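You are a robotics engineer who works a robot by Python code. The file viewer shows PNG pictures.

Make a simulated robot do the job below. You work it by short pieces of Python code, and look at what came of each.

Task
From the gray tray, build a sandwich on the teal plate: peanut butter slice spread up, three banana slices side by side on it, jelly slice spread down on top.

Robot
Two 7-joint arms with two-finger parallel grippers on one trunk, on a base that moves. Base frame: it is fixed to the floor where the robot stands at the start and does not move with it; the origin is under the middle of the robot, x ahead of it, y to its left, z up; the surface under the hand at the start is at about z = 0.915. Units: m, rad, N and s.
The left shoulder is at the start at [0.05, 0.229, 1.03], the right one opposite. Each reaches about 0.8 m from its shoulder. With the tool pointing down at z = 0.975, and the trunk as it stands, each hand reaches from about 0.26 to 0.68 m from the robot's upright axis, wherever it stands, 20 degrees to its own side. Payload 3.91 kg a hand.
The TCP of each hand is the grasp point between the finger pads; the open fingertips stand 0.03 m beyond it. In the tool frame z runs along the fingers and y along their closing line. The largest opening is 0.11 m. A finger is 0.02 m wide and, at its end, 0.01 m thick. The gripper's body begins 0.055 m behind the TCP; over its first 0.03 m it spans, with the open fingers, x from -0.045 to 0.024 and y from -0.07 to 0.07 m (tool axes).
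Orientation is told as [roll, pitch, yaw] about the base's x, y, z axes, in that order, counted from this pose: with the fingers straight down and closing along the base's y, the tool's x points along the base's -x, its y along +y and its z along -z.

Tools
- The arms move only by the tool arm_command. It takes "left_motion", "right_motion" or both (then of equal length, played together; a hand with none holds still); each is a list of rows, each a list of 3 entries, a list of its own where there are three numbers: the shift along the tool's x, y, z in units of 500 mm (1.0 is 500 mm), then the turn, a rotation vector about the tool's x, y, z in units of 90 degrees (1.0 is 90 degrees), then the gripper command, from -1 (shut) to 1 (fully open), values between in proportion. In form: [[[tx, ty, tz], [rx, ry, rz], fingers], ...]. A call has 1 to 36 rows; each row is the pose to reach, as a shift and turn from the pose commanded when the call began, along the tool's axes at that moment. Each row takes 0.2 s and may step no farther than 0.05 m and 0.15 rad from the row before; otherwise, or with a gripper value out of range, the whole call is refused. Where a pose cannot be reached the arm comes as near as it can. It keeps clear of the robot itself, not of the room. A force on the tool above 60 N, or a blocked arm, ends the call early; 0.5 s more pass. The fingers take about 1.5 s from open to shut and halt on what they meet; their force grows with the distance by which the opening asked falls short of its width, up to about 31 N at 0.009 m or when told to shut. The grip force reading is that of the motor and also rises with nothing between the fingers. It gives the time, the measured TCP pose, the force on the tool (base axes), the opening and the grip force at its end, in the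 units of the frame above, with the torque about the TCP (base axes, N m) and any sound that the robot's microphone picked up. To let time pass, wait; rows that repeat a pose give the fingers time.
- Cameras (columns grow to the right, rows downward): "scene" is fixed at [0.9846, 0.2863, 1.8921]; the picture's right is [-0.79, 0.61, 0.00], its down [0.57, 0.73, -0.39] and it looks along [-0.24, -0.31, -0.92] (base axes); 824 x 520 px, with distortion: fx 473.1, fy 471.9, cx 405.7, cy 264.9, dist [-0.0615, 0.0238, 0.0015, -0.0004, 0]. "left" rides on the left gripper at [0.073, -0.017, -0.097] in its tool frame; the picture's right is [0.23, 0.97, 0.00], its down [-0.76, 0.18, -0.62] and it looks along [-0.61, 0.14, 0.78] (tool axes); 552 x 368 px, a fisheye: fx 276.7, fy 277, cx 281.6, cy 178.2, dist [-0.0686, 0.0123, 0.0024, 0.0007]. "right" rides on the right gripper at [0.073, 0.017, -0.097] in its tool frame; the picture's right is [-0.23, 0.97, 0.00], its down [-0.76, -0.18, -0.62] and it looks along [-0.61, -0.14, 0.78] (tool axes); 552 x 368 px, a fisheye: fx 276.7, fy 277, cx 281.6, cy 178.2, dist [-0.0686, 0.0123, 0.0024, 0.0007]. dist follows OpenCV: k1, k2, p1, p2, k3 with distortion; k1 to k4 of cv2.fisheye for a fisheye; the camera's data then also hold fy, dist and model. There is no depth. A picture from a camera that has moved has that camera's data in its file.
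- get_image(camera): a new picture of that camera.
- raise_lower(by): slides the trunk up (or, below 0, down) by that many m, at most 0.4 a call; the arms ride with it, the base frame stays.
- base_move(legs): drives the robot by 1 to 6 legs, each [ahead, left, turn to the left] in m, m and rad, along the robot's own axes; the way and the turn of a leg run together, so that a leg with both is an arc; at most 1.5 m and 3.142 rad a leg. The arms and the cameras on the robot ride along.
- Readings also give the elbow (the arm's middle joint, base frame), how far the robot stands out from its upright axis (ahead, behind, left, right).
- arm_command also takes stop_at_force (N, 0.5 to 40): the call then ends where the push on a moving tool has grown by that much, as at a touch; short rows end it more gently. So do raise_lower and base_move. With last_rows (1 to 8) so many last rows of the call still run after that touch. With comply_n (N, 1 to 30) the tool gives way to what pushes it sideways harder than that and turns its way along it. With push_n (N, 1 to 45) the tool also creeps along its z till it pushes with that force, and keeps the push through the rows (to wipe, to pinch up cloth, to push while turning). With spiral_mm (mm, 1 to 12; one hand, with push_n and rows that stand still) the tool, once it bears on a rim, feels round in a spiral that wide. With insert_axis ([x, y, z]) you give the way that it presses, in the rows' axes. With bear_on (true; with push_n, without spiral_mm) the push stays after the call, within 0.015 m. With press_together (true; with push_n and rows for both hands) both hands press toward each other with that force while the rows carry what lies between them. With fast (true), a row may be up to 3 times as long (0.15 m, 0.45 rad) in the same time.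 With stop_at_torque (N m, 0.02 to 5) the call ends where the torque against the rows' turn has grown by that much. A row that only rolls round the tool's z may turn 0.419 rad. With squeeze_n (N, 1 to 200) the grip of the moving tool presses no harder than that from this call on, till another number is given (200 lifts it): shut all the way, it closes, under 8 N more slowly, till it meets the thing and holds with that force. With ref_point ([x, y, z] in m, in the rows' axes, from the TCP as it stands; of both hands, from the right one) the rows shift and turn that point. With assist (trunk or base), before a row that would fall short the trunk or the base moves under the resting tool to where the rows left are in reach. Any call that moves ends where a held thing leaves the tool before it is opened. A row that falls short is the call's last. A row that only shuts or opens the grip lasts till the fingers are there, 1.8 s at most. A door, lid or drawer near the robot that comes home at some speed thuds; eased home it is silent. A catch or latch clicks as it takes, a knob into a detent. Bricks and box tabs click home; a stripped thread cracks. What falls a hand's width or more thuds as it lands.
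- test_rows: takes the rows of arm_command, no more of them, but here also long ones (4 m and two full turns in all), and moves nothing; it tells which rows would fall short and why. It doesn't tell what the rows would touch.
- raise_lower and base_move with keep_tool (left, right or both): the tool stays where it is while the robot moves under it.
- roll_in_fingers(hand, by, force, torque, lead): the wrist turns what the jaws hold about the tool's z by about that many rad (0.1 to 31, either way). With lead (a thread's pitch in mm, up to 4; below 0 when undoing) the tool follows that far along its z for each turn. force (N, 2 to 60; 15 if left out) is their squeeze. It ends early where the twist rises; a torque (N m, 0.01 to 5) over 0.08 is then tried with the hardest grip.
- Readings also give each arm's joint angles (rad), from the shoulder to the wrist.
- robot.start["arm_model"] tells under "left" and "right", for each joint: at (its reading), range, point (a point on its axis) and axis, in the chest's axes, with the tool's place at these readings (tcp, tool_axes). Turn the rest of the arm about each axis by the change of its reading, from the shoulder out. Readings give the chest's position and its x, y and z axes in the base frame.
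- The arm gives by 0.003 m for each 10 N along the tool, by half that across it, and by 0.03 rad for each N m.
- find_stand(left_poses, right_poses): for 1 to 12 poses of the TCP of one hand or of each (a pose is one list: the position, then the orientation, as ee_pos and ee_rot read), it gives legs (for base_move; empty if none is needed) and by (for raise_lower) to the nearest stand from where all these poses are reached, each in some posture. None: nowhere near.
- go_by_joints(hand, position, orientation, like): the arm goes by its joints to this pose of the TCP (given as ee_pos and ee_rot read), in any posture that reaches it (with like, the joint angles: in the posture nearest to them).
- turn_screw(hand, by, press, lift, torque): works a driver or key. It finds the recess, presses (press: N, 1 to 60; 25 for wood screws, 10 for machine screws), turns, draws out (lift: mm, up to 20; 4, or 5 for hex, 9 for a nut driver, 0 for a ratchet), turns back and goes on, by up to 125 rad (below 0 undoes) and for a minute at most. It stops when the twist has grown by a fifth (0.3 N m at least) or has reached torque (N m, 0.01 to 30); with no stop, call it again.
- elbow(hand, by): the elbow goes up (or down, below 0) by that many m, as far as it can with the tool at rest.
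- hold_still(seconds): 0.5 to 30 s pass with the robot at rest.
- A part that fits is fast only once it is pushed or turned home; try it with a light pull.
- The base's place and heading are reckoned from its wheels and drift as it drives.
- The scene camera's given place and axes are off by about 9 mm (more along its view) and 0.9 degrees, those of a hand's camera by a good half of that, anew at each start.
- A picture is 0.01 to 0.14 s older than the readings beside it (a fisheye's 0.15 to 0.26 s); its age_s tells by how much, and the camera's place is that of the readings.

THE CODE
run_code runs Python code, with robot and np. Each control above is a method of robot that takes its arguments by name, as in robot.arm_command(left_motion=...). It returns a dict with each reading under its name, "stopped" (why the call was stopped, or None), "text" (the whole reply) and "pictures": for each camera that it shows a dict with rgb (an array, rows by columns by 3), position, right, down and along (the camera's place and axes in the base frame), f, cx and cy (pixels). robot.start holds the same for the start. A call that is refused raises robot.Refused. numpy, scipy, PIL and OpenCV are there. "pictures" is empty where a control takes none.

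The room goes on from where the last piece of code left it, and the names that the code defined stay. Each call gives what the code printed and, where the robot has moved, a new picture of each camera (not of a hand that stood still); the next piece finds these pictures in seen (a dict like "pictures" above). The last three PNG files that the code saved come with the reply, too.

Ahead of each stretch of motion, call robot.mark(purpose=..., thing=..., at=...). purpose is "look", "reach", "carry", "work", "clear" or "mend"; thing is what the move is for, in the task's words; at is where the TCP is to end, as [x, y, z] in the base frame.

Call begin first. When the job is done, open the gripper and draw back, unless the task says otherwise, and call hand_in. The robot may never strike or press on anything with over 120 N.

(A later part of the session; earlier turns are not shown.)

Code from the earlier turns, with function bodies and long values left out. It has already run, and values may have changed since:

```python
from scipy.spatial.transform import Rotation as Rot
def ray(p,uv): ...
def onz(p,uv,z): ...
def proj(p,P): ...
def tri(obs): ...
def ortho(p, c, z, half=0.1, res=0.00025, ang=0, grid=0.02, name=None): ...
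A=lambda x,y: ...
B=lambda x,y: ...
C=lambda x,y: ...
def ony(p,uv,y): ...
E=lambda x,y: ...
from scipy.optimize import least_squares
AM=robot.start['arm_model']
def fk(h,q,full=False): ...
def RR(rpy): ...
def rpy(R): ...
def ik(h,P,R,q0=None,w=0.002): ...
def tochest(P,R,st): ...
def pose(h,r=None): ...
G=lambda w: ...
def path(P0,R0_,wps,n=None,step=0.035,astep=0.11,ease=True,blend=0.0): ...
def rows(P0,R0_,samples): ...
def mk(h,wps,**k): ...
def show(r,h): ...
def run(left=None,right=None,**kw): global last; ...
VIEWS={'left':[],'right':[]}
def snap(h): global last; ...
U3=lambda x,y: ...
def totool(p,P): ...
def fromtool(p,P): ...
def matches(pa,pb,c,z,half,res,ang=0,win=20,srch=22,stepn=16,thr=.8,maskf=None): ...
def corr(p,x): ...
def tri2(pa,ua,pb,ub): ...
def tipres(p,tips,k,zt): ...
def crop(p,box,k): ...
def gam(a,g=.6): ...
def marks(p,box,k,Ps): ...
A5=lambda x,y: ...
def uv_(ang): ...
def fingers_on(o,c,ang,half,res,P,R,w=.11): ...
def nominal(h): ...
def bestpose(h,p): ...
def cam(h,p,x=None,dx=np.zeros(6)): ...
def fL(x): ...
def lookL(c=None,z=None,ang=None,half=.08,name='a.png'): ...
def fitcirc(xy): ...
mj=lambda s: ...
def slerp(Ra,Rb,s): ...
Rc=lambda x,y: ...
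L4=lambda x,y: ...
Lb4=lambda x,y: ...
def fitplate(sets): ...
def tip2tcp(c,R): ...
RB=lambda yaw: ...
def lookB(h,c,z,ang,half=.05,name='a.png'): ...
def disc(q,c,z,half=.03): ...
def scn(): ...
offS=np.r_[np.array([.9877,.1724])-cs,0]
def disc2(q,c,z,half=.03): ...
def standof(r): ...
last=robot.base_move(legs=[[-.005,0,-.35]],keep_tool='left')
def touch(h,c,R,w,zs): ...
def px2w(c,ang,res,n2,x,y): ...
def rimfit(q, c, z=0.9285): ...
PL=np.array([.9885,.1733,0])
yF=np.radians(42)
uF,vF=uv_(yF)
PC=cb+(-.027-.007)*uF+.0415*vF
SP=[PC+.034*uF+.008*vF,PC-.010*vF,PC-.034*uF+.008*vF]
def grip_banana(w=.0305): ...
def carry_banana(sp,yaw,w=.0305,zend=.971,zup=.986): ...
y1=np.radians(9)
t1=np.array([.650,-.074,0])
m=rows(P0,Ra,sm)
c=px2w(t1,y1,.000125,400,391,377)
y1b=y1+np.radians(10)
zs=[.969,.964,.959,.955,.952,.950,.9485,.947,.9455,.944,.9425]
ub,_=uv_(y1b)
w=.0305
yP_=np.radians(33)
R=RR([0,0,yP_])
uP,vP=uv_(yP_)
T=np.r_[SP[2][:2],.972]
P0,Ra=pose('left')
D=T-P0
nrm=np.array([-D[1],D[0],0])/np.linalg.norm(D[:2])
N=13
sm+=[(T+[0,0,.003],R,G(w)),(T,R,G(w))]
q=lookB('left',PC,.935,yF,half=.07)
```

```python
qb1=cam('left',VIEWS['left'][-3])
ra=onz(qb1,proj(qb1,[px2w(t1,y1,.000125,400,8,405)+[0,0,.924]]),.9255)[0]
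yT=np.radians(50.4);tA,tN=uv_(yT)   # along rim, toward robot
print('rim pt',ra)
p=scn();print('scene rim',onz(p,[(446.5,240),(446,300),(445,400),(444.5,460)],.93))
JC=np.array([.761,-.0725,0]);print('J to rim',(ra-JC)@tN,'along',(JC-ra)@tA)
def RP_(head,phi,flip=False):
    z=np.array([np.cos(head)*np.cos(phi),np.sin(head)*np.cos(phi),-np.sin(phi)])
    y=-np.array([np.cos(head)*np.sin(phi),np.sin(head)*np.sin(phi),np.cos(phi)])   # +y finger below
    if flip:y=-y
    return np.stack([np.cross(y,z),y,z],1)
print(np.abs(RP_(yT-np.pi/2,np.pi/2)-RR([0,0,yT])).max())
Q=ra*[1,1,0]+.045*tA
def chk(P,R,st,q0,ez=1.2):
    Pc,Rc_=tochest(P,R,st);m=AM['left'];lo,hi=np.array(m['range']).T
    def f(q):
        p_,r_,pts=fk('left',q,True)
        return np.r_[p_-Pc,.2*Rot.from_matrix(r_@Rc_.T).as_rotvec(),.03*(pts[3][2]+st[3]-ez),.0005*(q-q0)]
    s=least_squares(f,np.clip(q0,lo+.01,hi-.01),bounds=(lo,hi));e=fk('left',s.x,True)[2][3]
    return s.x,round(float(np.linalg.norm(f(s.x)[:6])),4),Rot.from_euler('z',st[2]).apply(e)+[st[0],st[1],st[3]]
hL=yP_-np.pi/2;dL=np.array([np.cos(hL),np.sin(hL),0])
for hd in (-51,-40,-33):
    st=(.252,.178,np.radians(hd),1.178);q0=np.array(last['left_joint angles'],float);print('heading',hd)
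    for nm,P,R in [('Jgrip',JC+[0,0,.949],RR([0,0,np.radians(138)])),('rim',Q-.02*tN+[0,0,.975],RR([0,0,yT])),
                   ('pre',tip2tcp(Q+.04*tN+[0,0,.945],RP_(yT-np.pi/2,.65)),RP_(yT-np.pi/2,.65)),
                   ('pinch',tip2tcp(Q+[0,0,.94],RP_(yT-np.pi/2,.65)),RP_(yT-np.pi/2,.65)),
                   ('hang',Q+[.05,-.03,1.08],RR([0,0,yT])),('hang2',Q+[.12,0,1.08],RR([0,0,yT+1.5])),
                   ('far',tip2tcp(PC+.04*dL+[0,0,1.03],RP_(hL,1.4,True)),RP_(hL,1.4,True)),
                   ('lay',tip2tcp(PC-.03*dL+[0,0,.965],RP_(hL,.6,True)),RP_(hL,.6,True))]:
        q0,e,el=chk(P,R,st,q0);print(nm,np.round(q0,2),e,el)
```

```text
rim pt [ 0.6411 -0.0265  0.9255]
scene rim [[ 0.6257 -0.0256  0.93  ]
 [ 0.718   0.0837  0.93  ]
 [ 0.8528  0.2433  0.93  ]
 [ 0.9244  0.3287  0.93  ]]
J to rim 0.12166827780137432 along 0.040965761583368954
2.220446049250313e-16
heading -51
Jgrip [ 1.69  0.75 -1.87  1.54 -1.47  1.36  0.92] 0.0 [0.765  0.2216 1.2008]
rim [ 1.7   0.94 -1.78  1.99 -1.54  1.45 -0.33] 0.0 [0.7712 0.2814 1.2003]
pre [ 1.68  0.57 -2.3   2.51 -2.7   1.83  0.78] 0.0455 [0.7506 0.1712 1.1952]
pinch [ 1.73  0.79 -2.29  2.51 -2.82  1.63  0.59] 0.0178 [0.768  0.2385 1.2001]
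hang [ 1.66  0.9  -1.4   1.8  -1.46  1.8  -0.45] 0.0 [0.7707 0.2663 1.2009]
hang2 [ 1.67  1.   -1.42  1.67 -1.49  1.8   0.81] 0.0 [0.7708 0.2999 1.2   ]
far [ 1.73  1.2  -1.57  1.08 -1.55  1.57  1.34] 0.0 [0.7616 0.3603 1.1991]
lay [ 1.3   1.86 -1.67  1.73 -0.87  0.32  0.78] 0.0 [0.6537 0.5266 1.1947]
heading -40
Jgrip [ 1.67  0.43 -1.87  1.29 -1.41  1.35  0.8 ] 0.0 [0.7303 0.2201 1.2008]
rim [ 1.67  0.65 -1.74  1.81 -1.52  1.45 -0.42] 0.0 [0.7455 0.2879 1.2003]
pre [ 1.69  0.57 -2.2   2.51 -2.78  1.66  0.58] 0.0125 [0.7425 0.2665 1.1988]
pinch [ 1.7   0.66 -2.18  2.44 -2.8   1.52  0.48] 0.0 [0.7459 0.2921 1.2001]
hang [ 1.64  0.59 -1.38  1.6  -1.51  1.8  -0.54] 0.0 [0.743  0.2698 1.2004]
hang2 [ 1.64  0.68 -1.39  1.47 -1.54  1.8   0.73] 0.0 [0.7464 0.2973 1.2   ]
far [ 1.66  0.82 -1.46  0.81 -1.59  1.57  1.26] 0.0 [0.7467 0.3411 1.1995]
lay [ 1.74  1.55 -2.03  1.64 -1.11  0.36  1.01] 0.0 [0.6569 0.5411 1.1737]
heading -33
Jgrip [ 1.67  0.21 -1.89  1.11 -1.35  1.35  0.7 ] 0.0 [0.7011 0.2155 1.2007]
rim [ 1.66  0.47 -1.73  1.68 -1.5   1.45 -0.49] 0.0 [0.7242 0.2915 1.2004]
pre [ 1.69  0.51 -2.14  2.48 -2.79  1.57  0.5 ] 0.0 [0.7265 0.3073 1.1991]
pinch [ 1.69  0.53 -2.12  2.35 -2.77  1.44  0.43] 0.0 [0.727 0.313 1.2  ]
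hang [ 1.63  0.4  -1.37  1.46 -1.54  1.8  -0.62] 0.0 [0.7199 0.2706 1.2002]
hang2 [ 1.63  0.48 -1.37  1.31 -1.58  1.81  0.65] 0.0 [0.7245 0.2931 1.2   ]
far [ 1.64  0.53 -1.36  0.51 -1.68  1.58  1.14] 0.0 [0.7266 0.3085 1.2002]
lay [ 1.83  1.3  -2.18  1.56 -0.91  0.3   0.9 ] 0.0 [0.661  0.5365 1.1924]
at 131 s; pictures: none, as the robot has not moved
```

```python
P0,Ra=pose('left')
robot.mark(purpose='clear',thing='banana slice',at=[float(P0[0]),float(P0[1]),1.0])
run(left=rows(P0,Ra,[(P0+[0,0,.0015],Ra,G(.040))]),squeeze_n=200)
yJ=np.radians(138);R=RR([0,0,yJ]);uJ,vJ=uv_(yJ)
robot.mark(purpose='reach',thing='jelly slice',at=[JC[0],JC[1],.949])
P0,Ra=pose('left')
sm=[(P0+[0,0,.012],Ra,G(.040)),(P0+[0,0,.028],Ra,G(.040))]
s2=path(P0+[0,0,.028],Ra,[(P0+[-.015,-.015,.045],slerp(Ra,R,.08),1),(JC+[.02,.02,1.015],slerp(Ra,R,.92),1),(JC+[0,0,.985],R,1)],step=.035,astep=.135,blend=.5)
m=rows(P0,Ra,sm+s2);print(len(m),robot.test_rows(left_motion=m)['text'])
run(left=m)
qJ=lookB('left',JC,.931,yJ,half=.08)
ortho(scn(),PL-offS,.944,half=.11,res=.000275,ang=yP_,grid=.01,name='b.png');
```

```text
t 131.7 left pos [0.9567, 0.1591, 0.9707] rot [-0.002, 0.001, 0.573] F [0.5, -0.3, -0.8] w 0.0398 grip 0.0 elbow [0.7547, 0.3783, 1.206] q [1.908, 1.253, -2.086, 1.29, -1.414, 1.414, -1.679] chest [0.2512, 0.1777, 1.1777] stopped None
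["left joints allow a turn about the tool's z of: [1.222, -4.712]", 'stops so far: 1']
18 every row is in reach
t 135.8 left pos [0.7627, -0.0722, 0.9865] rot [0.003, 0.0, 2.41] F [0.4, -0.2, 0.8] w 0.11 grip 0.2 elbow [0.7581, 0.2212, 1.2437] q [1.874, 0.728, -2.03, 1.543, -1.332, 1.33, 0.895] chest [0.2529, 0.1783, 1.1785] stopped None
["left joints allow a turn about the tool's z of: [3.84, -2.269]", 'stops so far: 1']
at 136 s; pictures: scene, left, a.png, b.png
```

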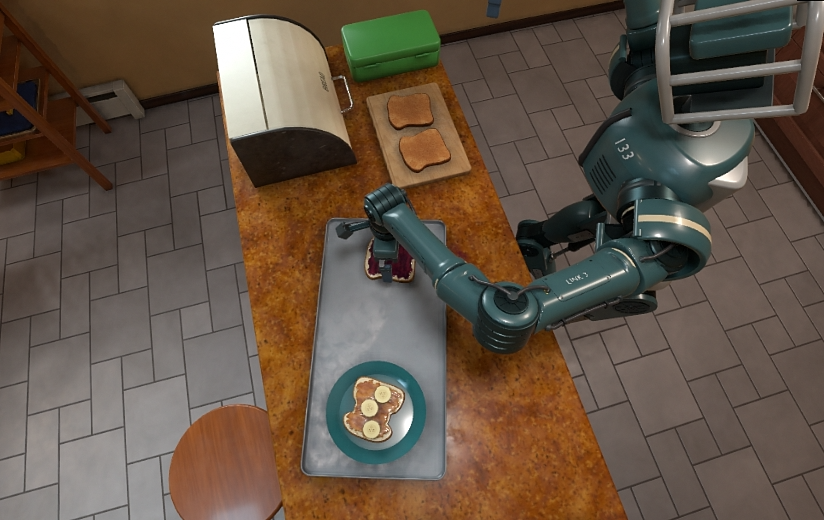

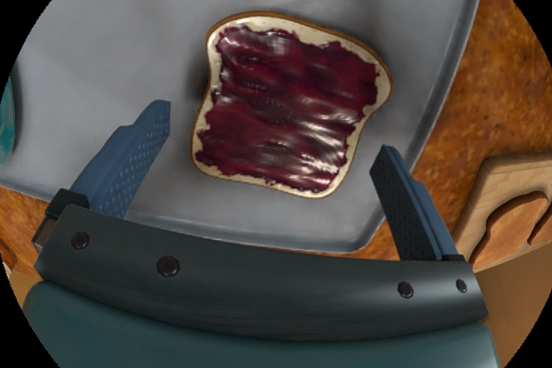

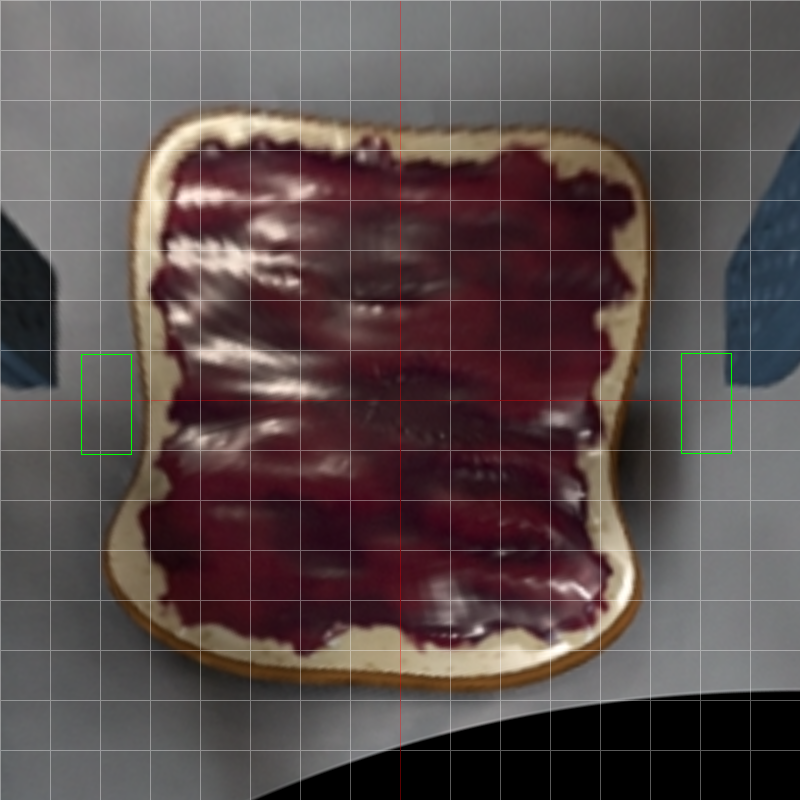

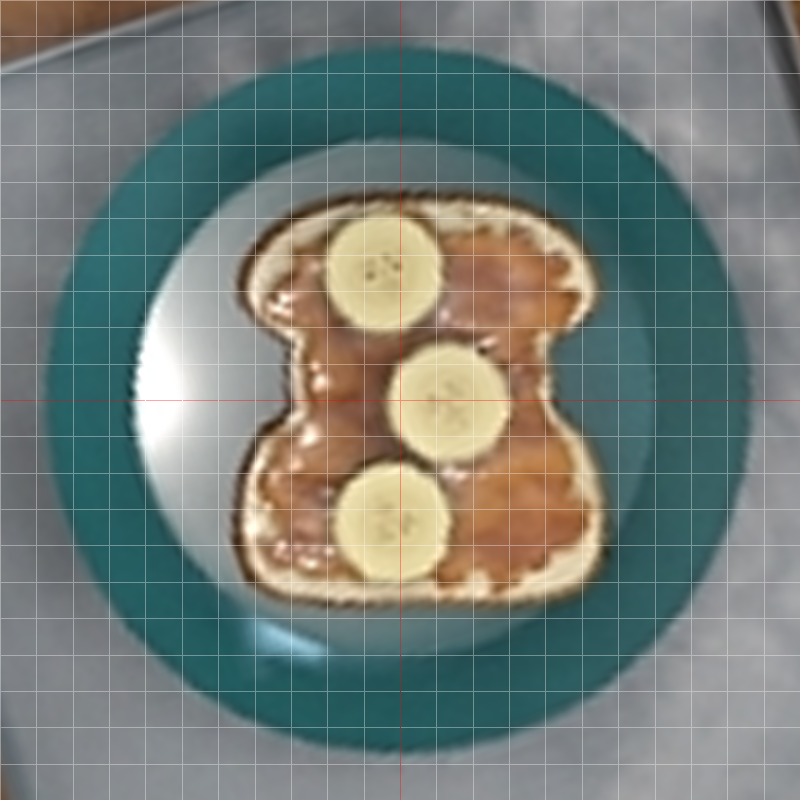

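```python
cJ=px2w(JC,yJ,.0002,400,381,425);yJ2=np.radians(135);R=RR([0,0,yJ2])
yT=np.radians(50);tA,tN=uv_(yT)
P0,Ra=pose('left')
zs=[.981,.975,.970,.965,.960,.956,.952,.950,.9485,.947,.9455,.944,.9425]
run(left=rows(P0,Ra,[(P0+(cJ+[0,0,z]-P0)*[min(1,.4*(i+1)),min(1,.4*(i+1)),1],slerp(Ra,R,min(1,.4*(i+1))),1) for i,z in enumerate(zs)]),stop_at_force=3)
qJ=lookB('left',cJ,.931,yJ2,half=.08)
```

```text
t 138.7 left pos [0.7608, -0.0779, 0.949] rot [0.002, -0.001, 2.359] F [0.0, 0.2, 0.0] w 0.11 grip 0.0 elbow [0.7602, 0.2085, 1.2278] q [1.805, 0.695, -2.059, 1.511, -1.36, 1.248, 0.848] chest [0.2516, 0.1764, 1.1805] stopped stopped in row 11 (left hand): the force on the tool changed by as much as was asked; the commanded pose now lies on the row's line, as far along as the tool got
["left joints allow a turn about the tool's z of: [3.84, -2.269]", 'stops so far: 1', "stopped in row 11 (left hand): the force on the tool changed by as much as was asked; the commanded pose now lies on the row's line, as far along as the tool got"]
at 139 s; pictures: scene, left, a.png
```

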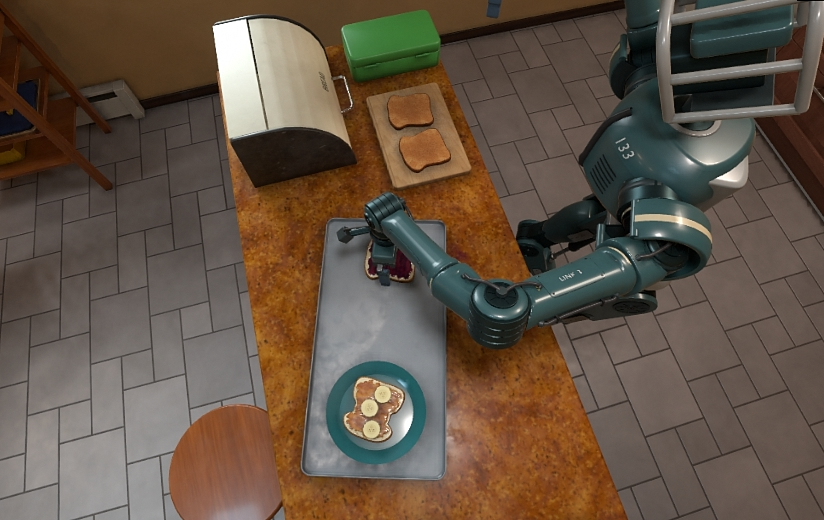

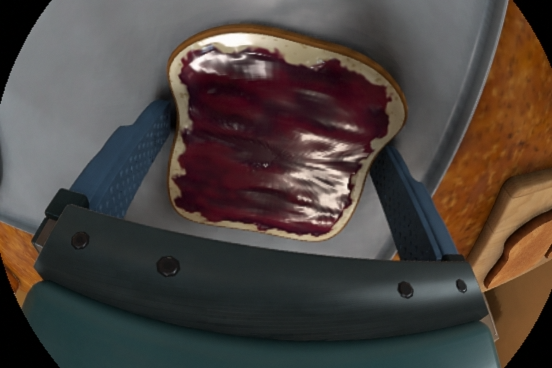

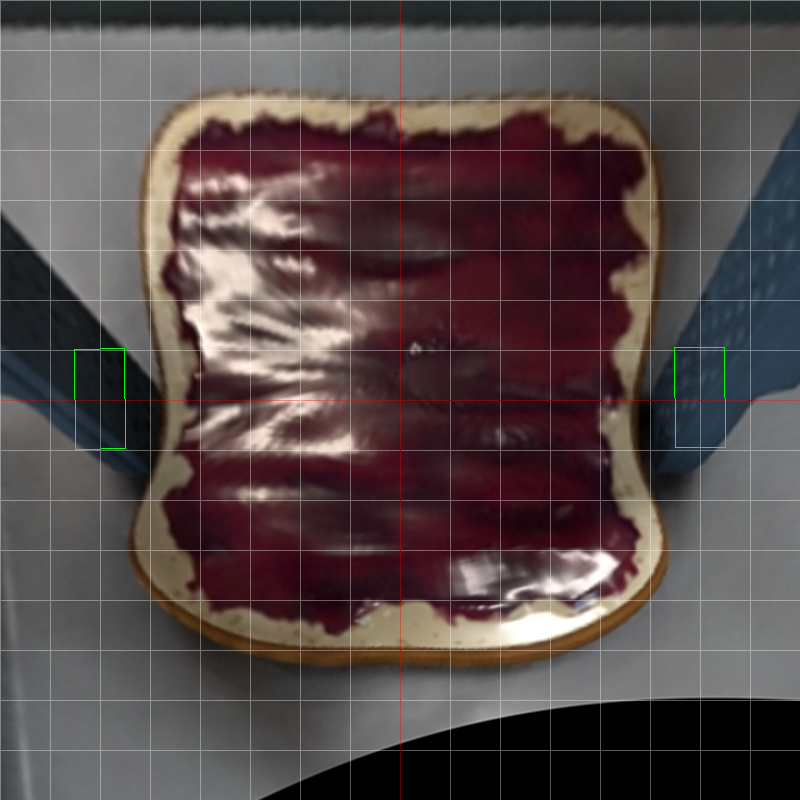

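```python
Q=ra*[1,1,0]+.052*tA
T=Q-.066*tN;R2=RR([0,0,yT])
robot.mark(purpose='carry',thing='jelly slice',at=[float(T[0]),float(T[1]),.951])
P0,Ra=pose('left');w=.087;z=.9512
sm=[(P0*[1,1,0]+[0,0,z],Ra,1),(P0*[1,1,0]+[0,0,z],Ra,G(w))]
N=13;ss=np.cumsum([.45]+[1]*(N-3)+[.75,.35]);ss/=ss[-1]
D=(T-P0)*[1,1,0]
for s in ss:
    P=P0*[1,1,0]+(D@tA)*tA*min(1,s*1.3)+(D@tN)*tN*s**1.4+[0,0,z];sm.append((P,slerp(Ra,R2,min(1,s*1.04)),G(w)))
m=rows(P0,Ra,sm);print(robot.test_rows(left_motion=m)['text'])
run(left=m)
qJ=lookB('left',Q-.05*tN,.929,yT,half=.09)
```

```text
every row is in reach
t 142.3 left pos [0.7268, -0.0292, 0.9504] rot [-0.005, -0.001, 0.872] F [0.1, -0.8, -0.3] w 0.0872 grip 0.1 elbow [0.7695, 0.2562, 1.2234] q [1.803, 0.855, -2.005, 1.796, -1.482, 1.286, -0.48] chest [0.2523, 0.177, 1.1803] stopped None
["left joints allow a turn about the tool's z of: [2.443, -3.491]", 'stops so far: 1']
at 142 s; pictures: scene, left, a.png
```

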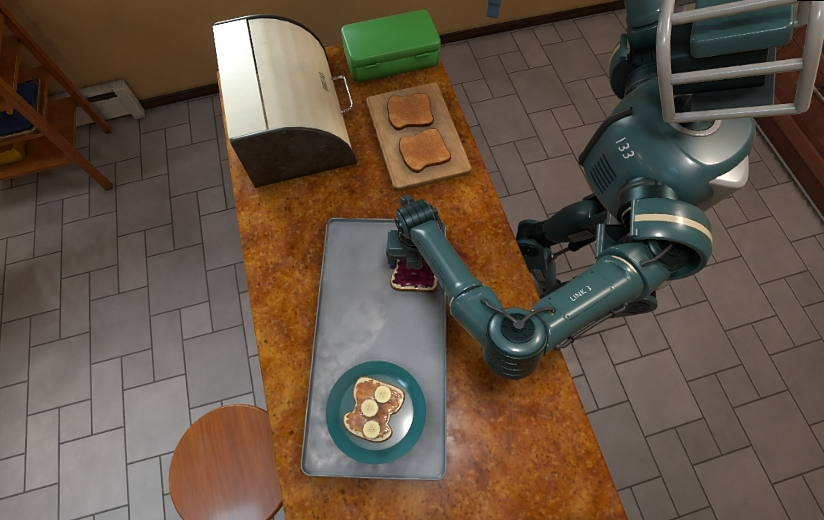

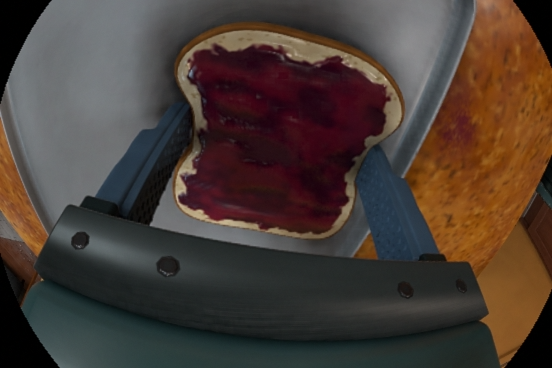

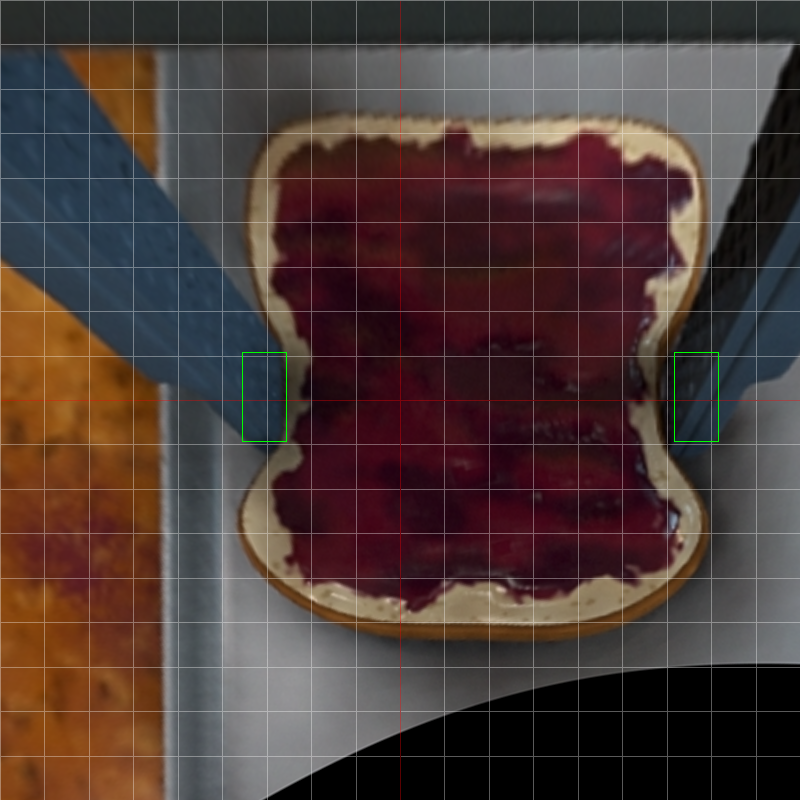

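```python
P0,Ra=pose('left');R=RR([0,0,yT])
c=P0*[1,1,0]+.0015*tN
run(left=rows(P0,Ra,[(P0,Ra,G(.099))]+[(c+[0,0,z],R,G(.099)) for z in(.949,.9475,.946,.9445,.943)]),stop_at_force=3)
P0,Ra=pose('left');P0z=P0-[0,0,.0004]
sm=[(P0z,Ra,G(.078))]
for dz,x,w in [(.006,.002,.070),(.016,.010,.070),(.022,.024,.070),(.025,.039,.070),(.028,.049,.070),(.028,.052,.070)]:
    sm.append((P0+x*tN+[0,0,dz],Ra,G(w)))
robot.mark(purpose='carry',thing='jelly slice',at=[float(x) for x in sm[-1][0]])
run(left=rows(P0,Ra,sm))
qJ=lookB('left',Q-.02*tN,.94,yT,half=.09)
```

```text
t 144.1 left pos [0.7261, -0.0291, 0.9482] rot [0.0, 0.0, 0.875] F [-0.4, 0.3, 0.3] w 0.0993 grip 0.0 elbow [0.7705, 0.2569, 1.2211] q [1.798, 0.855, -2.004, 1.798, -1.482, 1.285, -0.48] chest [0.2522, 0.177, 1.1803] stopped stopped in row 5 (left hand): the force on the tool changed by as much as was asked; the commanded pose now lies on the row's line, as far along as the tool got
["left joints allow a turn about the tool's z of: [2.443, -3.491]", 'stops so far: 1', "stopped in row 5 (left hand): the force on the tool changed by as much as was asked; the commanded pose now lies on the row's line, as far along as the tool got"]
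t 146.4 left pos [0.6853, 0.0049, 0.9774] rot [-0.001, 0.0, 0.875] F [0.6, 0.1, -0.1] w 0.0699 grip 0.2 elbow [0.7689, 0.2882, 1.232] q [1.869, 0.946, -1.979, 2.026, -1.487, 1.347, -0.34] chest [0.2523, 0.1769, 1.1803] stopped None
["left joints allow a turn about the tool's z of: [2.618, -3.316]", 'stops so far: 1']
at 146 s; pictures: scene, left, a.png
```

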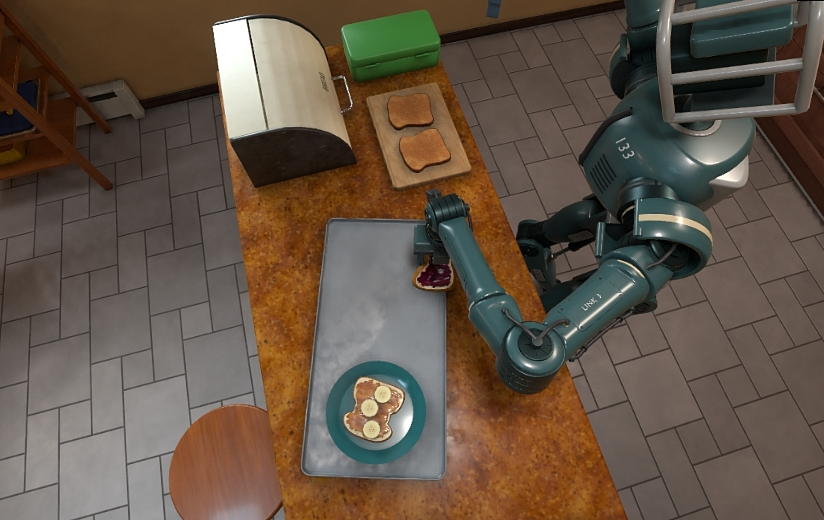

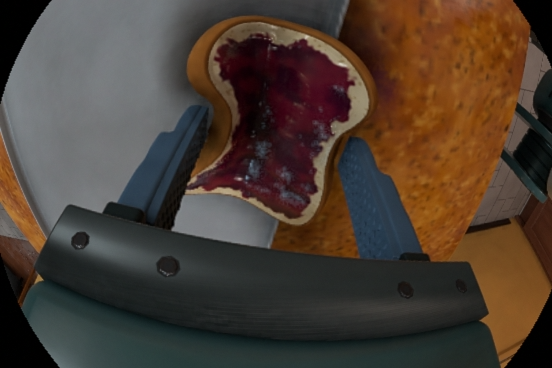

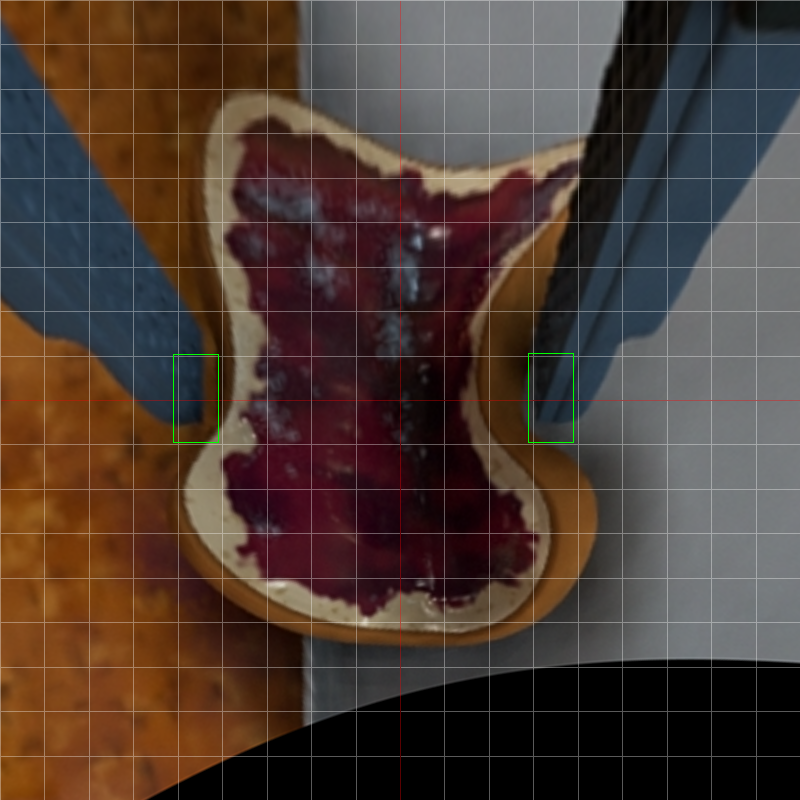

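```python
P0,Ra=pose('left')
sm=[(P0+x*tN+[0,0,dz],Ra,G(w)) for x,dz,w in [(.003,-.002,.078),(.005,-.005,.088),(.005,-.007,.099),(.002,-.007,.11)]]
run(left=rows(P0,Ra,sm))
qJ=lookB('left',Q-.02*tN,.936,yT,half=.09)
```

```text
t 147.5 left pos [0.6846, 0.006, 0.9689] rot [0.004, 0.001, 0.874] F [-0.4, 0.1, -1.1] w 0.1098 grip 0.2 elbow [0.7669, 0.2853, 1.2282] q [1.852, 0.948, -1.984, 2.028, -1.499, 1.337, -0.339] chest [0.2523, 0.1769, 1.1803] stopped None
["left joints allow a turn about the tool's z of: [2.618, -3.316]", 'stops so far: 1']
at 148 s; pictures: scene, left, a.png
```

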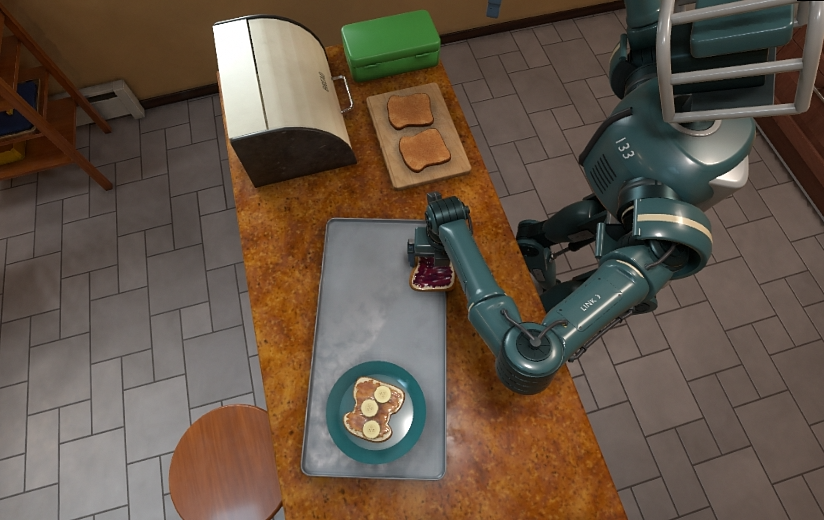

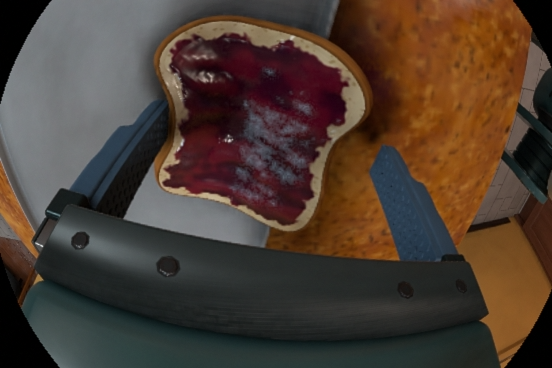

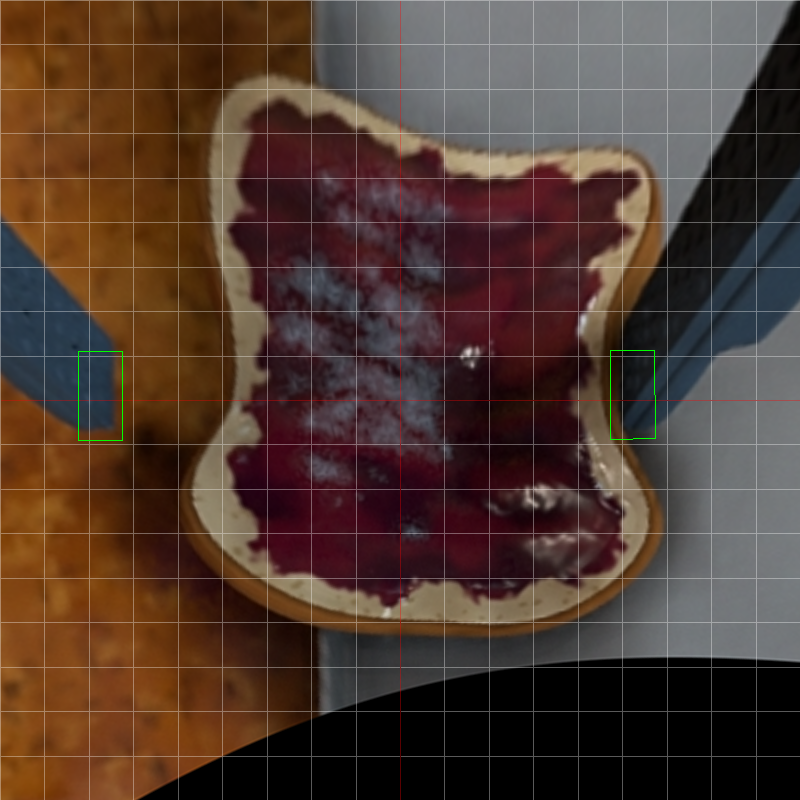

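```python
P0,Ra=pose('left')
robot.mark(purpose='work',thing='jelly slice',at=[float(x) for x in P0+.012*tN+[0,0,-.016]])
sm=[(P0+x*tN+[0,0,dz],Ra,1) for x,dz in [(-.002,-.003),(-.002,-.009),(0,-.014),(.004,-.016),(.009,-.016),(.012,-.016)]]
run(left=rows(P0,Ra,sm))
qJ=lookB('left',Q-.02*tN,.936,yT,half=.09)
```

```text
t 149.0 left pos [0.6753, 0.0127, 0.9535] rot [0.002, 0.001, 0.874] F [0.4, -0.7, 0.2] w 0.1098 grip 0.1 elbow [0.7699, 0.2861, 1.2202] q [1.82, 0.955, -1.998, 2.068, -1.545, 1.309, -0.298] chest [0.2523, 0.177, 1.1803] stopped None
["left joints allow a turn about the tool's z of: [2.618, -3.316]", 'stops so far: 1']
at 149 s; pictures: scene, left, a.png
```

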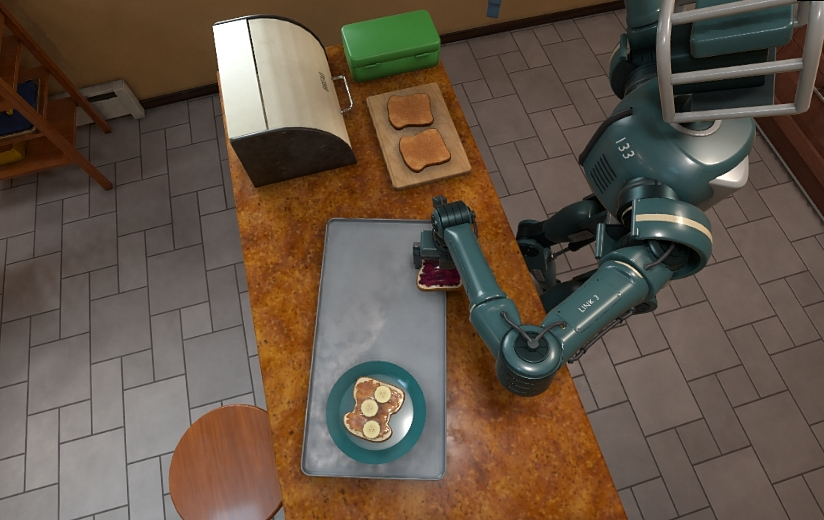

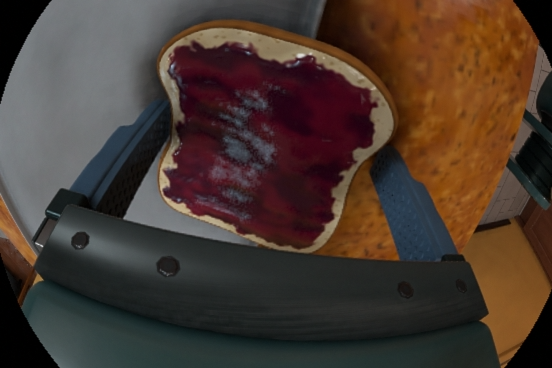

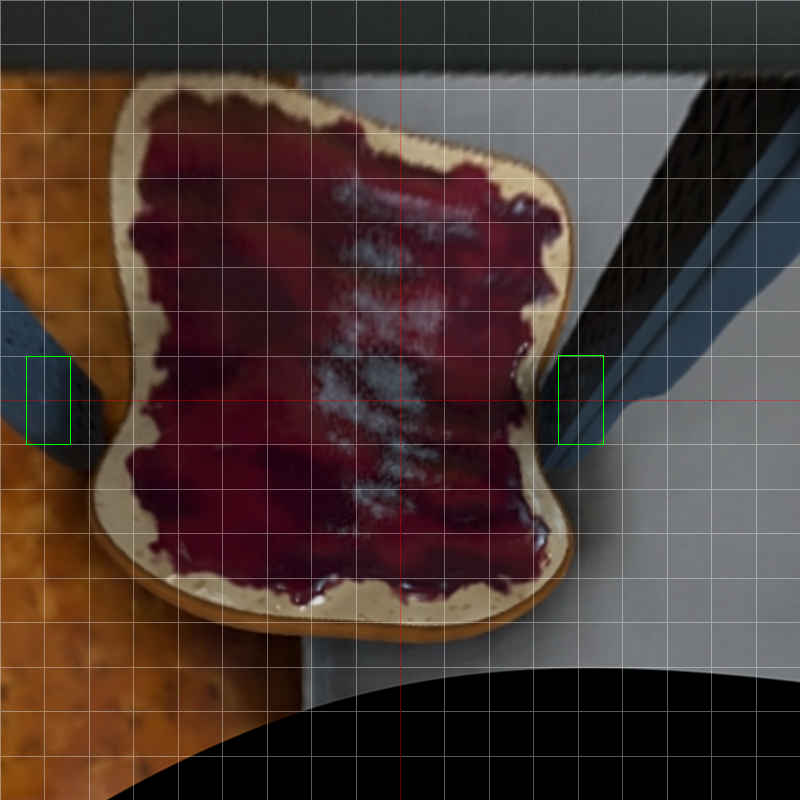

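```python
P0,Ra=pose('left')
robot.mark(purpose='clear',thing='jelly slice',at=[float(x) for x in P0+[0,0,.06]])
run(left=rows(P0,Ra,[(P0+x*tN+[0,0,dz],Ra,1) for x,dz in [(-.004,.002),(-.005,.014),(-.003,.034),(.002,.052),(.005,.06)]]))
qJ1=cam('left',snap('left'))
robot.mark(purpose='reach',thing='jelly slice',at=[float(x) for x in P0+[0,0,.06]])
last=robot.base_move(legs=[[-.021,.035,.33]],keep_tool='left');show(last,'left');print(last['robot x, y, heading'],last['text'][-200:])
qJ2=lookB('left',Q-.02*tN,.936,yT,half=.09)
mm2,oa,ob=matches(qJ1,qJ2,Q,.915,.16,.0005,ang=yT,thr=.9,srch=25)
dd=np.array([onz(qJ2,[b_],.911)[0]-onz(qJ1,[a_],.911)[0] for a_,b_,_ in mm2]);print(len(dd),np.median(dd,0),dd.std(0))
```

```text
t 150.4 left pos [0.6708, 0.0168, 1.0131] rot [0.002, 0.0, 0.874] F [0.0, 0.0, 0.2] w 0.1098 grip 0.1 elbow [0.7646, 0.2966, 1.2409] q [1.936, 0.977, -1.93, 2.093, -1.417, 1.428, -0.309] chest [0.2518, 0.1782, 1.1834] stopped None
["left joints allow a turn about the tool's z of: [2.618, -3.316]", 'stops so far: 1']
t 153.6 left pos [0.6703, 0.0164, 1.0127] rot [0.005, 0.0, 0.876] F [-0.6, 0.0, 0.0] w 0.1098 grip 0.0 elbow [0.7176, 0.3097, 1.2542] q [1.836, 0.36, -1.84, 1.639, -1.326, 1.388, -0.478] chest [0.2587, 0.2184, 1.1822] stopped None
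[0.2588, 0.2158, -0.565] , 0.2158, -0.565]
stands out: [0.527, 0.295, 0.384, 0.394]
chest position: [0.2587, 0.2184, 1.1822]
chest axes: [[0.845, -0.5347, 0.0001], [0.5347, 0.845, -0.0003], [0.0, 0.0003, 1.0]]
stops so far: 1
199 [-0.0003 -0.0011  0.    ] [0.0009 0.0009 0.    ]
at 154 s; pictures: scene, right, left, a.png
```

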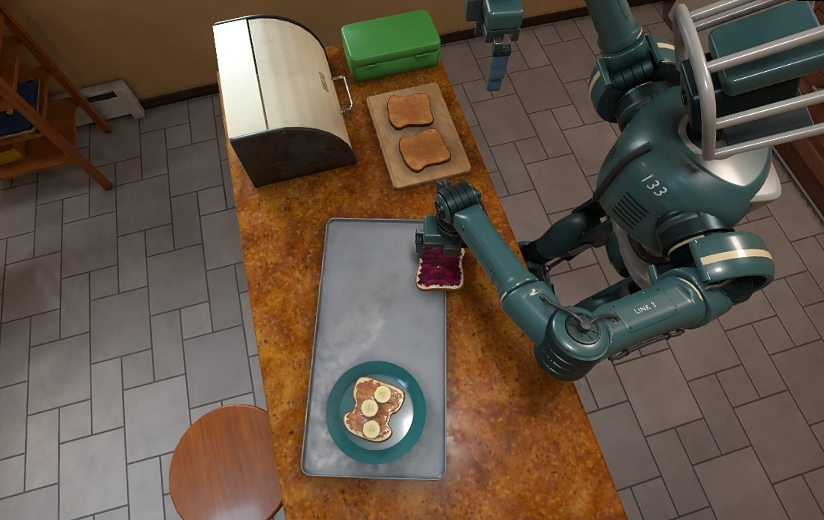

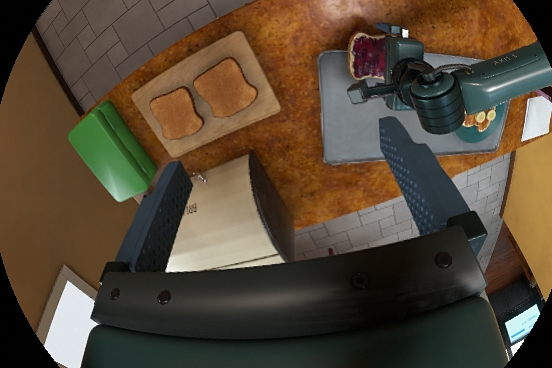

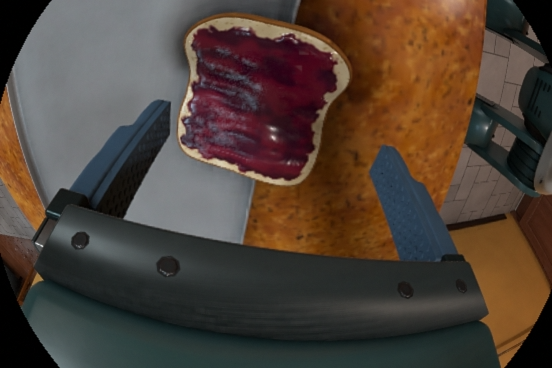

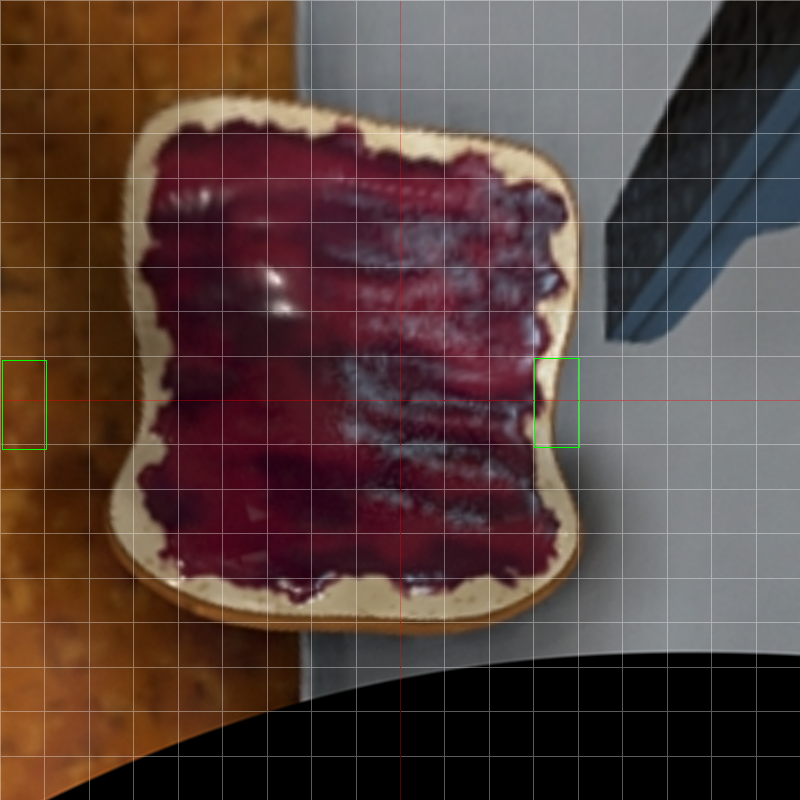

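```python
def tq(X): return np.round([(X-Q)@tA,(X-Q)@tN,X[2]],4)
mm2,oa,ob=matches(qJ,qJ2,Q-.01*tN,.94,.085,.00025,ang=yT,thr=.85,srch=35)
res_=sorted([(tuple(tq(tri([(qJ,a_),(qJ2,b_)])[0])),round(float(s_),2)) for a_,b_,s_ in mm2],key=lambda r:r[0][1])
for r_ in res_: print(np.array(r_[0]),r_[1])
hP=yT-np.pi/2;phi=np.radians(32);RPn=RP_(hP,phi)
def padedge(R,w,low=1): return R@np.array([0,low*w/2,.03])
wO=.048
Epre=Q+.004*tA+.062*tN+[0,0,.940]
Pp=Epre-padedge(RPn,wO);print(Pp)
P0,Ra=pose('left')
sm=path(P0,Ra,[(P0+.05*tN+[0,0,.004],slerp(Ra,RPn,.45),G(.07)),(Pp,RPn,G(wO))],step=.025,astep=.11,blend=1.5)
m=rows(P0,Ra,sm);print(len(m),robot.test_rows(left_motion=m)['text'])
for P,R,g_ in sm: 
    w=(g_+1)*.055;print(tq(P+R@[0,w/2+.01,.03]),tq(P+R@[0,-w/2,.03]),tq(P+R@[0,.078,-.055]))
```

```text
[ 0.0633 -0.0811  0.9307] 1.0
[ 0.0595 -0.0793  0.9288] 1.0
[ 0.0545 -0.0766  0.9208] 0.99
[ 0.0414 -0.0764  0.9392] 0.92
[ 0.048  -0.0733  0.9321] 0.99
[ 0.0355 -0.0724  0.9418] 0.96
[-0.0272 -0.0648  0.9199] 0.97
[ 0.0503 -0.064   0.9271] 0.92
[-0.0347 -0.0632  0.9199] 0.96
[-0.0203 -0.0621  0.9195] 0.91
[ 0.0385 -0.0613  0.927 ] 0.95
[-0.0213 -0.0613  0.9374] 0.86
[-0.0153 -0.0606  0.9191] 0.94
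[ 0.0461 -0.0604  0.9275] 0.95
[-0.0308 -0.0601  0.9168] 0.92
[ 0.0516 -0.0592  0.9267] 0.95
[-0.0267 -0.0574  0.92  ] 0.92
[ 0.0579 -0.0573  0.9269] 0.93
[-0.0181 -0.057   0.9184] 0.92
[ 0.0424 -0.0563  0.9276] 0.97
[-0.0385 -0.0556  0.9135] 0.98
[-0.0077 -0.0555  0.9211] 0.89
[-0.0442 -0.0555  0.9163] 0.97
[ 0.0536 -0.0552  0.9269] 0.93
[-0.0142 -0.0544  0.9203] 0.96
[-0.0068 -0.0534  0.9133] 0.95
[ 0.0608 -0.0533  0.9275] 0.97
[-0.0446 -0.0526  0.9055] 0.99
[-0.0029 -0.0523  0.9196] 0.91
[ 0.0271 -0.0512  0.9332] 0.88
[ 0.0232 -0.0509  0.9324] 0.93
[ 0.0009 -0.0506  0.923 ] 0.9
[-0.0166 -0.0505  0.9193] 0.89
[-0.0371 -0.0502  0.9126] 0.99
[ 0.0081 -0.0488  0.9324] 0.85
[ 0.0626 -0.0483  0.9275] 0.95
[-0.041  -0.0481  0.9069] 0.99
[ 0.0555 -0.0464  0.927 ] 0.92
[-0.0353 -0.0443  0.9107] 1.0
[ 0.0659 -0.0439  0.9283] 0.93
[ 0.0593 -0.0427  0.9279] 0.96
[-0.0405 -0.0406  0.9078] 0.98
[ 0.0562 -0.0395  0.9277] 0.89
[ 0.0615 -0.0366  0.9291] 0.94
[-0.0375 -0.0353  0.906 ] 0.99
[ 0.0586 -0.0309  0.9302] 0.99
[-0.0442 -0.03    0.9042] 0.96
[ 0.0633 -0.029   0.9311] 0.9
[-0.0391 -0.0252  0.9106] 0.96
[ 0.059  -0.0243  0.9311] 0.98
[ 0.0635 -0.0221  0.9325] 0.9
[ 0.0535 -0.0207  0.9318] 0.86
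[-0.0448 -0.0205  0.9142] 0.96
[ 0.0578 -0.0195  0.9338] 0.98
[-0.0597 -0.0174  0.9836] 0.96
[-0.0381 -0.0172  0.9228] 0.99
[ 0.0653 -0.0159  0.9328] 0.89
[-0.034  -0.0145  0.9276] 0.98
[ 0.0578 -0.014   0.9343] 0.97
[ 0.0363 -0.0119  0.9358] 0.88
[-0.0467 -0.0114  0.9255] 0.98
[-0.0382 -0.0106  0.9261] 0.99
[ 0.0597 -0.0106  0.9373] 0.9
[ 0.0549 -0.0093  0.9378] 0.95
[-0.0208 -0.0075  0.9663] 0.88
[-0.0501 -0.0075  0.8942] 0.95
[ 0.0592 -0.007   0.9392] 0.92
[-0.0387 -0.0049  0.9319] 0.97
[ 0.0012 -0.0047  0.9413] 0.87
[ 0.0612 -0.0034  0.9397] 0.9
[-0.0479 -0.0031  0.9341] 0.94
[ 0.0568 -0.0028  0.9396] 0.98
[ 0.0043 -0.0027  0.9424] 0.87
[-0.0568 -0.0022  0.9188] 0.92
[0.0618 0.0001 0.9413] 0.91
[-0.0451  0.0011  0.933 ] 0.9
[0.0573 0.0015 0.9404] 0.96
[-0.0106  0.0021  0.9431] 0.9
[-0.0523  0.0041  0.9267] 0.97
[0.051  0.0042 0.9533] 0.91
[0.0571 0.0075 0.9435] 0.92
[-0.0511  0.0079  0.9315] 0.98
[-0.0477  0.0108  0.9333] 0.97
[-0.0511  0.0138  0.9255] 0.97
[0.056 0.014 0.946] 0.94
[0.0596 0.0146 0.9462] 0.9
[-0.0461  0.0157  0.9311] 0.96
[-0.0418  0.0161  0.9348] 0.99
[-0.0377  0.0162  0.9115] 0.96
[0.0528 0.0201 0.9474] 0.97
[-0.0311  0.0206  0.8705] 0.92
[-0.0497  0.0212  0.9371] 0.98
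[-0.0385  0.0222  0.9453] 0.97
[-0.0446  0.0226  0.9436] 0.97
[0.018  0.026  0.9515] 0.91
[0.0433 0.0264 0.9515] 0.97
[0.0041 0.0269 0.9505] 0.99
[-0.0103  0.0276  0.949 ] 0.98
[-0.0038  0.0279  0.9493] 0.99
[-0.0491  0.028   0.9473] 0.97
[-0.0423  0.0285  0.9439] 0.93
[0.0473 0.0286 0.9509] 0.98
[-0.0153  0.029   0.9485] 0.99
[0.0101 0.0295 0.9503] 0.99
[-0.0002  0.0297  0.9492] 0.97
[-0.0636  0.03    0.9154] 0.92
[0.0405 0.0302 0.9518] 0.97
[0.0257 0.0304 0.9524] 0.99
[-0.0364  0.0309  0.9461] 0.97
[0.0165 0.0311 0.9522] 0.99
[0.0343 0.0311 0.9519] 0.97
[0.0298 0.0312 0.9528] 0.97
[0.0534 0.0312 0.9498] 0.86
[-0.0111  0.0314  0.9495] 0.95
[0.013  0.0314 0.9514] 0.97
[-0.0294  0.0323  0.9479] 1.0
[-0.0525  0.0324  0.9171] 0.98
[0.0204 0.0329 0.9529] 0.98
[0.0023 0.0332 0.9489] 0.93
[-0.0254  0.0336  0.9501] 0.99
[-0.0056  0.0336  0.9498] 0.91
[-0.0159  0.0336  0.9497] 0.95
[-0.0214  0.0341  0.9503] 0.97
[0.0056 0.0341 0.9506] 0.94
[0.0503 0.0343 0.9499] 0.95
[0.044  0.0344 0.9519] 0.95
[0.014  0.035  0.9524] 0.95
[0.0306 0.0351 0.9525] 0.96
[-0.0411  0.0351  0.9461] 0.97
[0.0398 0.0357 0.9497] 0.95
[0.027  0.0362 0.9518] 0.97
[0.0231 0.0363 0.9521] 0.97
[-0.0133  0.0367  0.9497] 0.93
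[-0.0369  0.037   0.9487] 0.99
[-0.0229  0.0374  0.9141] 0.91
[0.0179 0.0374 0.9524] 0.96
[-0.0165  0.0378  0.9491] 0.95
[-0.0343  0.0383  0.9508] 0.99
[-0.0222  0.0386  0.9513] 0.97
[0.0436 0.0387 0.9495] 0.96
[-0.0302  0.0389  0.951 ] 0.99
[-0.0264  0.0396  0.951 ] 0.99
[-0.0575  0.0396  0.9124] 0.95
[-0.0634  0.0423  0.9136] 0.98
[-0.033   0.0426  0.9505] 0.97
[-0.0685  0.0496  0.9135] 0.96
[-0.0663  0.0542  0.9136] 0.88
[-0.0344  0.0549  0.9235] 0.88
[-0.0538  0.0551  0.9138] 0.96
[-0.0491  0.0624  0.9126] 0.96
[-0.0569  0.0639  0.9137] 0.94
[-0.0367  0.0658  0.9147] 0.89
[-0.0697  0.0677  0.9139] 0.93
[-0.0419  0.0717  0.9125] 0.95
[-0.049   0.0724  0.9118] 0.93
[-0.0186  0.0747  0.9124] 0.99
[-0.0347  0.0758  0.9126] 0.98
[-0.0237  0.0769  0.9126] 0.97
[-0.0136  0.077   0.912 ] 0.99
[0.0515 0.0785 0.912 ] 0.93
[-0.0285  0.079   0.9125] 0.97
[-0.0091  0.0799  0.9138] 0.94
[-0.0361  0.0807  0.914 ] 0.88
[0.6199 0.0644 0.9763]
12 every row is in reach
[-0.0005  0.0538  0.9814] [-0.0003 -0.0261  0.9844] [-0.0006  0.09    1.065 ]
[-0.0005  0.0611  0.9781] [-0.0003 -0.0182  0.9889] [-0.0006  0.1052  1.0579]
[-0.0005  0.068   0.9752] [-0.0003 -0.0099  0.9936] [-0.0006  0.1196  1.0504]
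[-0.0004  0.0742  0.9724] [-0.0003 -0.0015  0.9981] [-0.0005  0.1328  1.0422]
[-0.0002  0.0783  0.9679] [-0.      0.0054  1.0008] [-0.0003  0.1434  1.0318]
[0.0002 0.0792 0.9625] [0.0004 0.0121 1.001 ] [0.0001 0.1512 1.0192]
[0.0009 0.0777 0.9562] [0.001  0.0177 0.9987] [0.0008 0.1564 1.0046]
[0.0016 0.0748 0.9491] [0.0017 0.0221 0.9947] [0.0016 0.1593 0.9884]
[0.0024 0.0721 0.9427] [0.0024 0.0267 0.9905] [0.0023 0.1613 0.9723]
[0.0032 0.0697 0.937 ] [0.0032 0.0313 0.986 ] [0.0031 0.1624 0.9564]
[0.0037 0.068  0.9332] [0.0037 0.0349 0.9824] [0.0037 0.1627 0.9447]
[0.004  0.0673 0.9315] [0.004  0.0366 0.9807] [0.004  0.1627 0.9392]
at 154 s; pictures: scene
```

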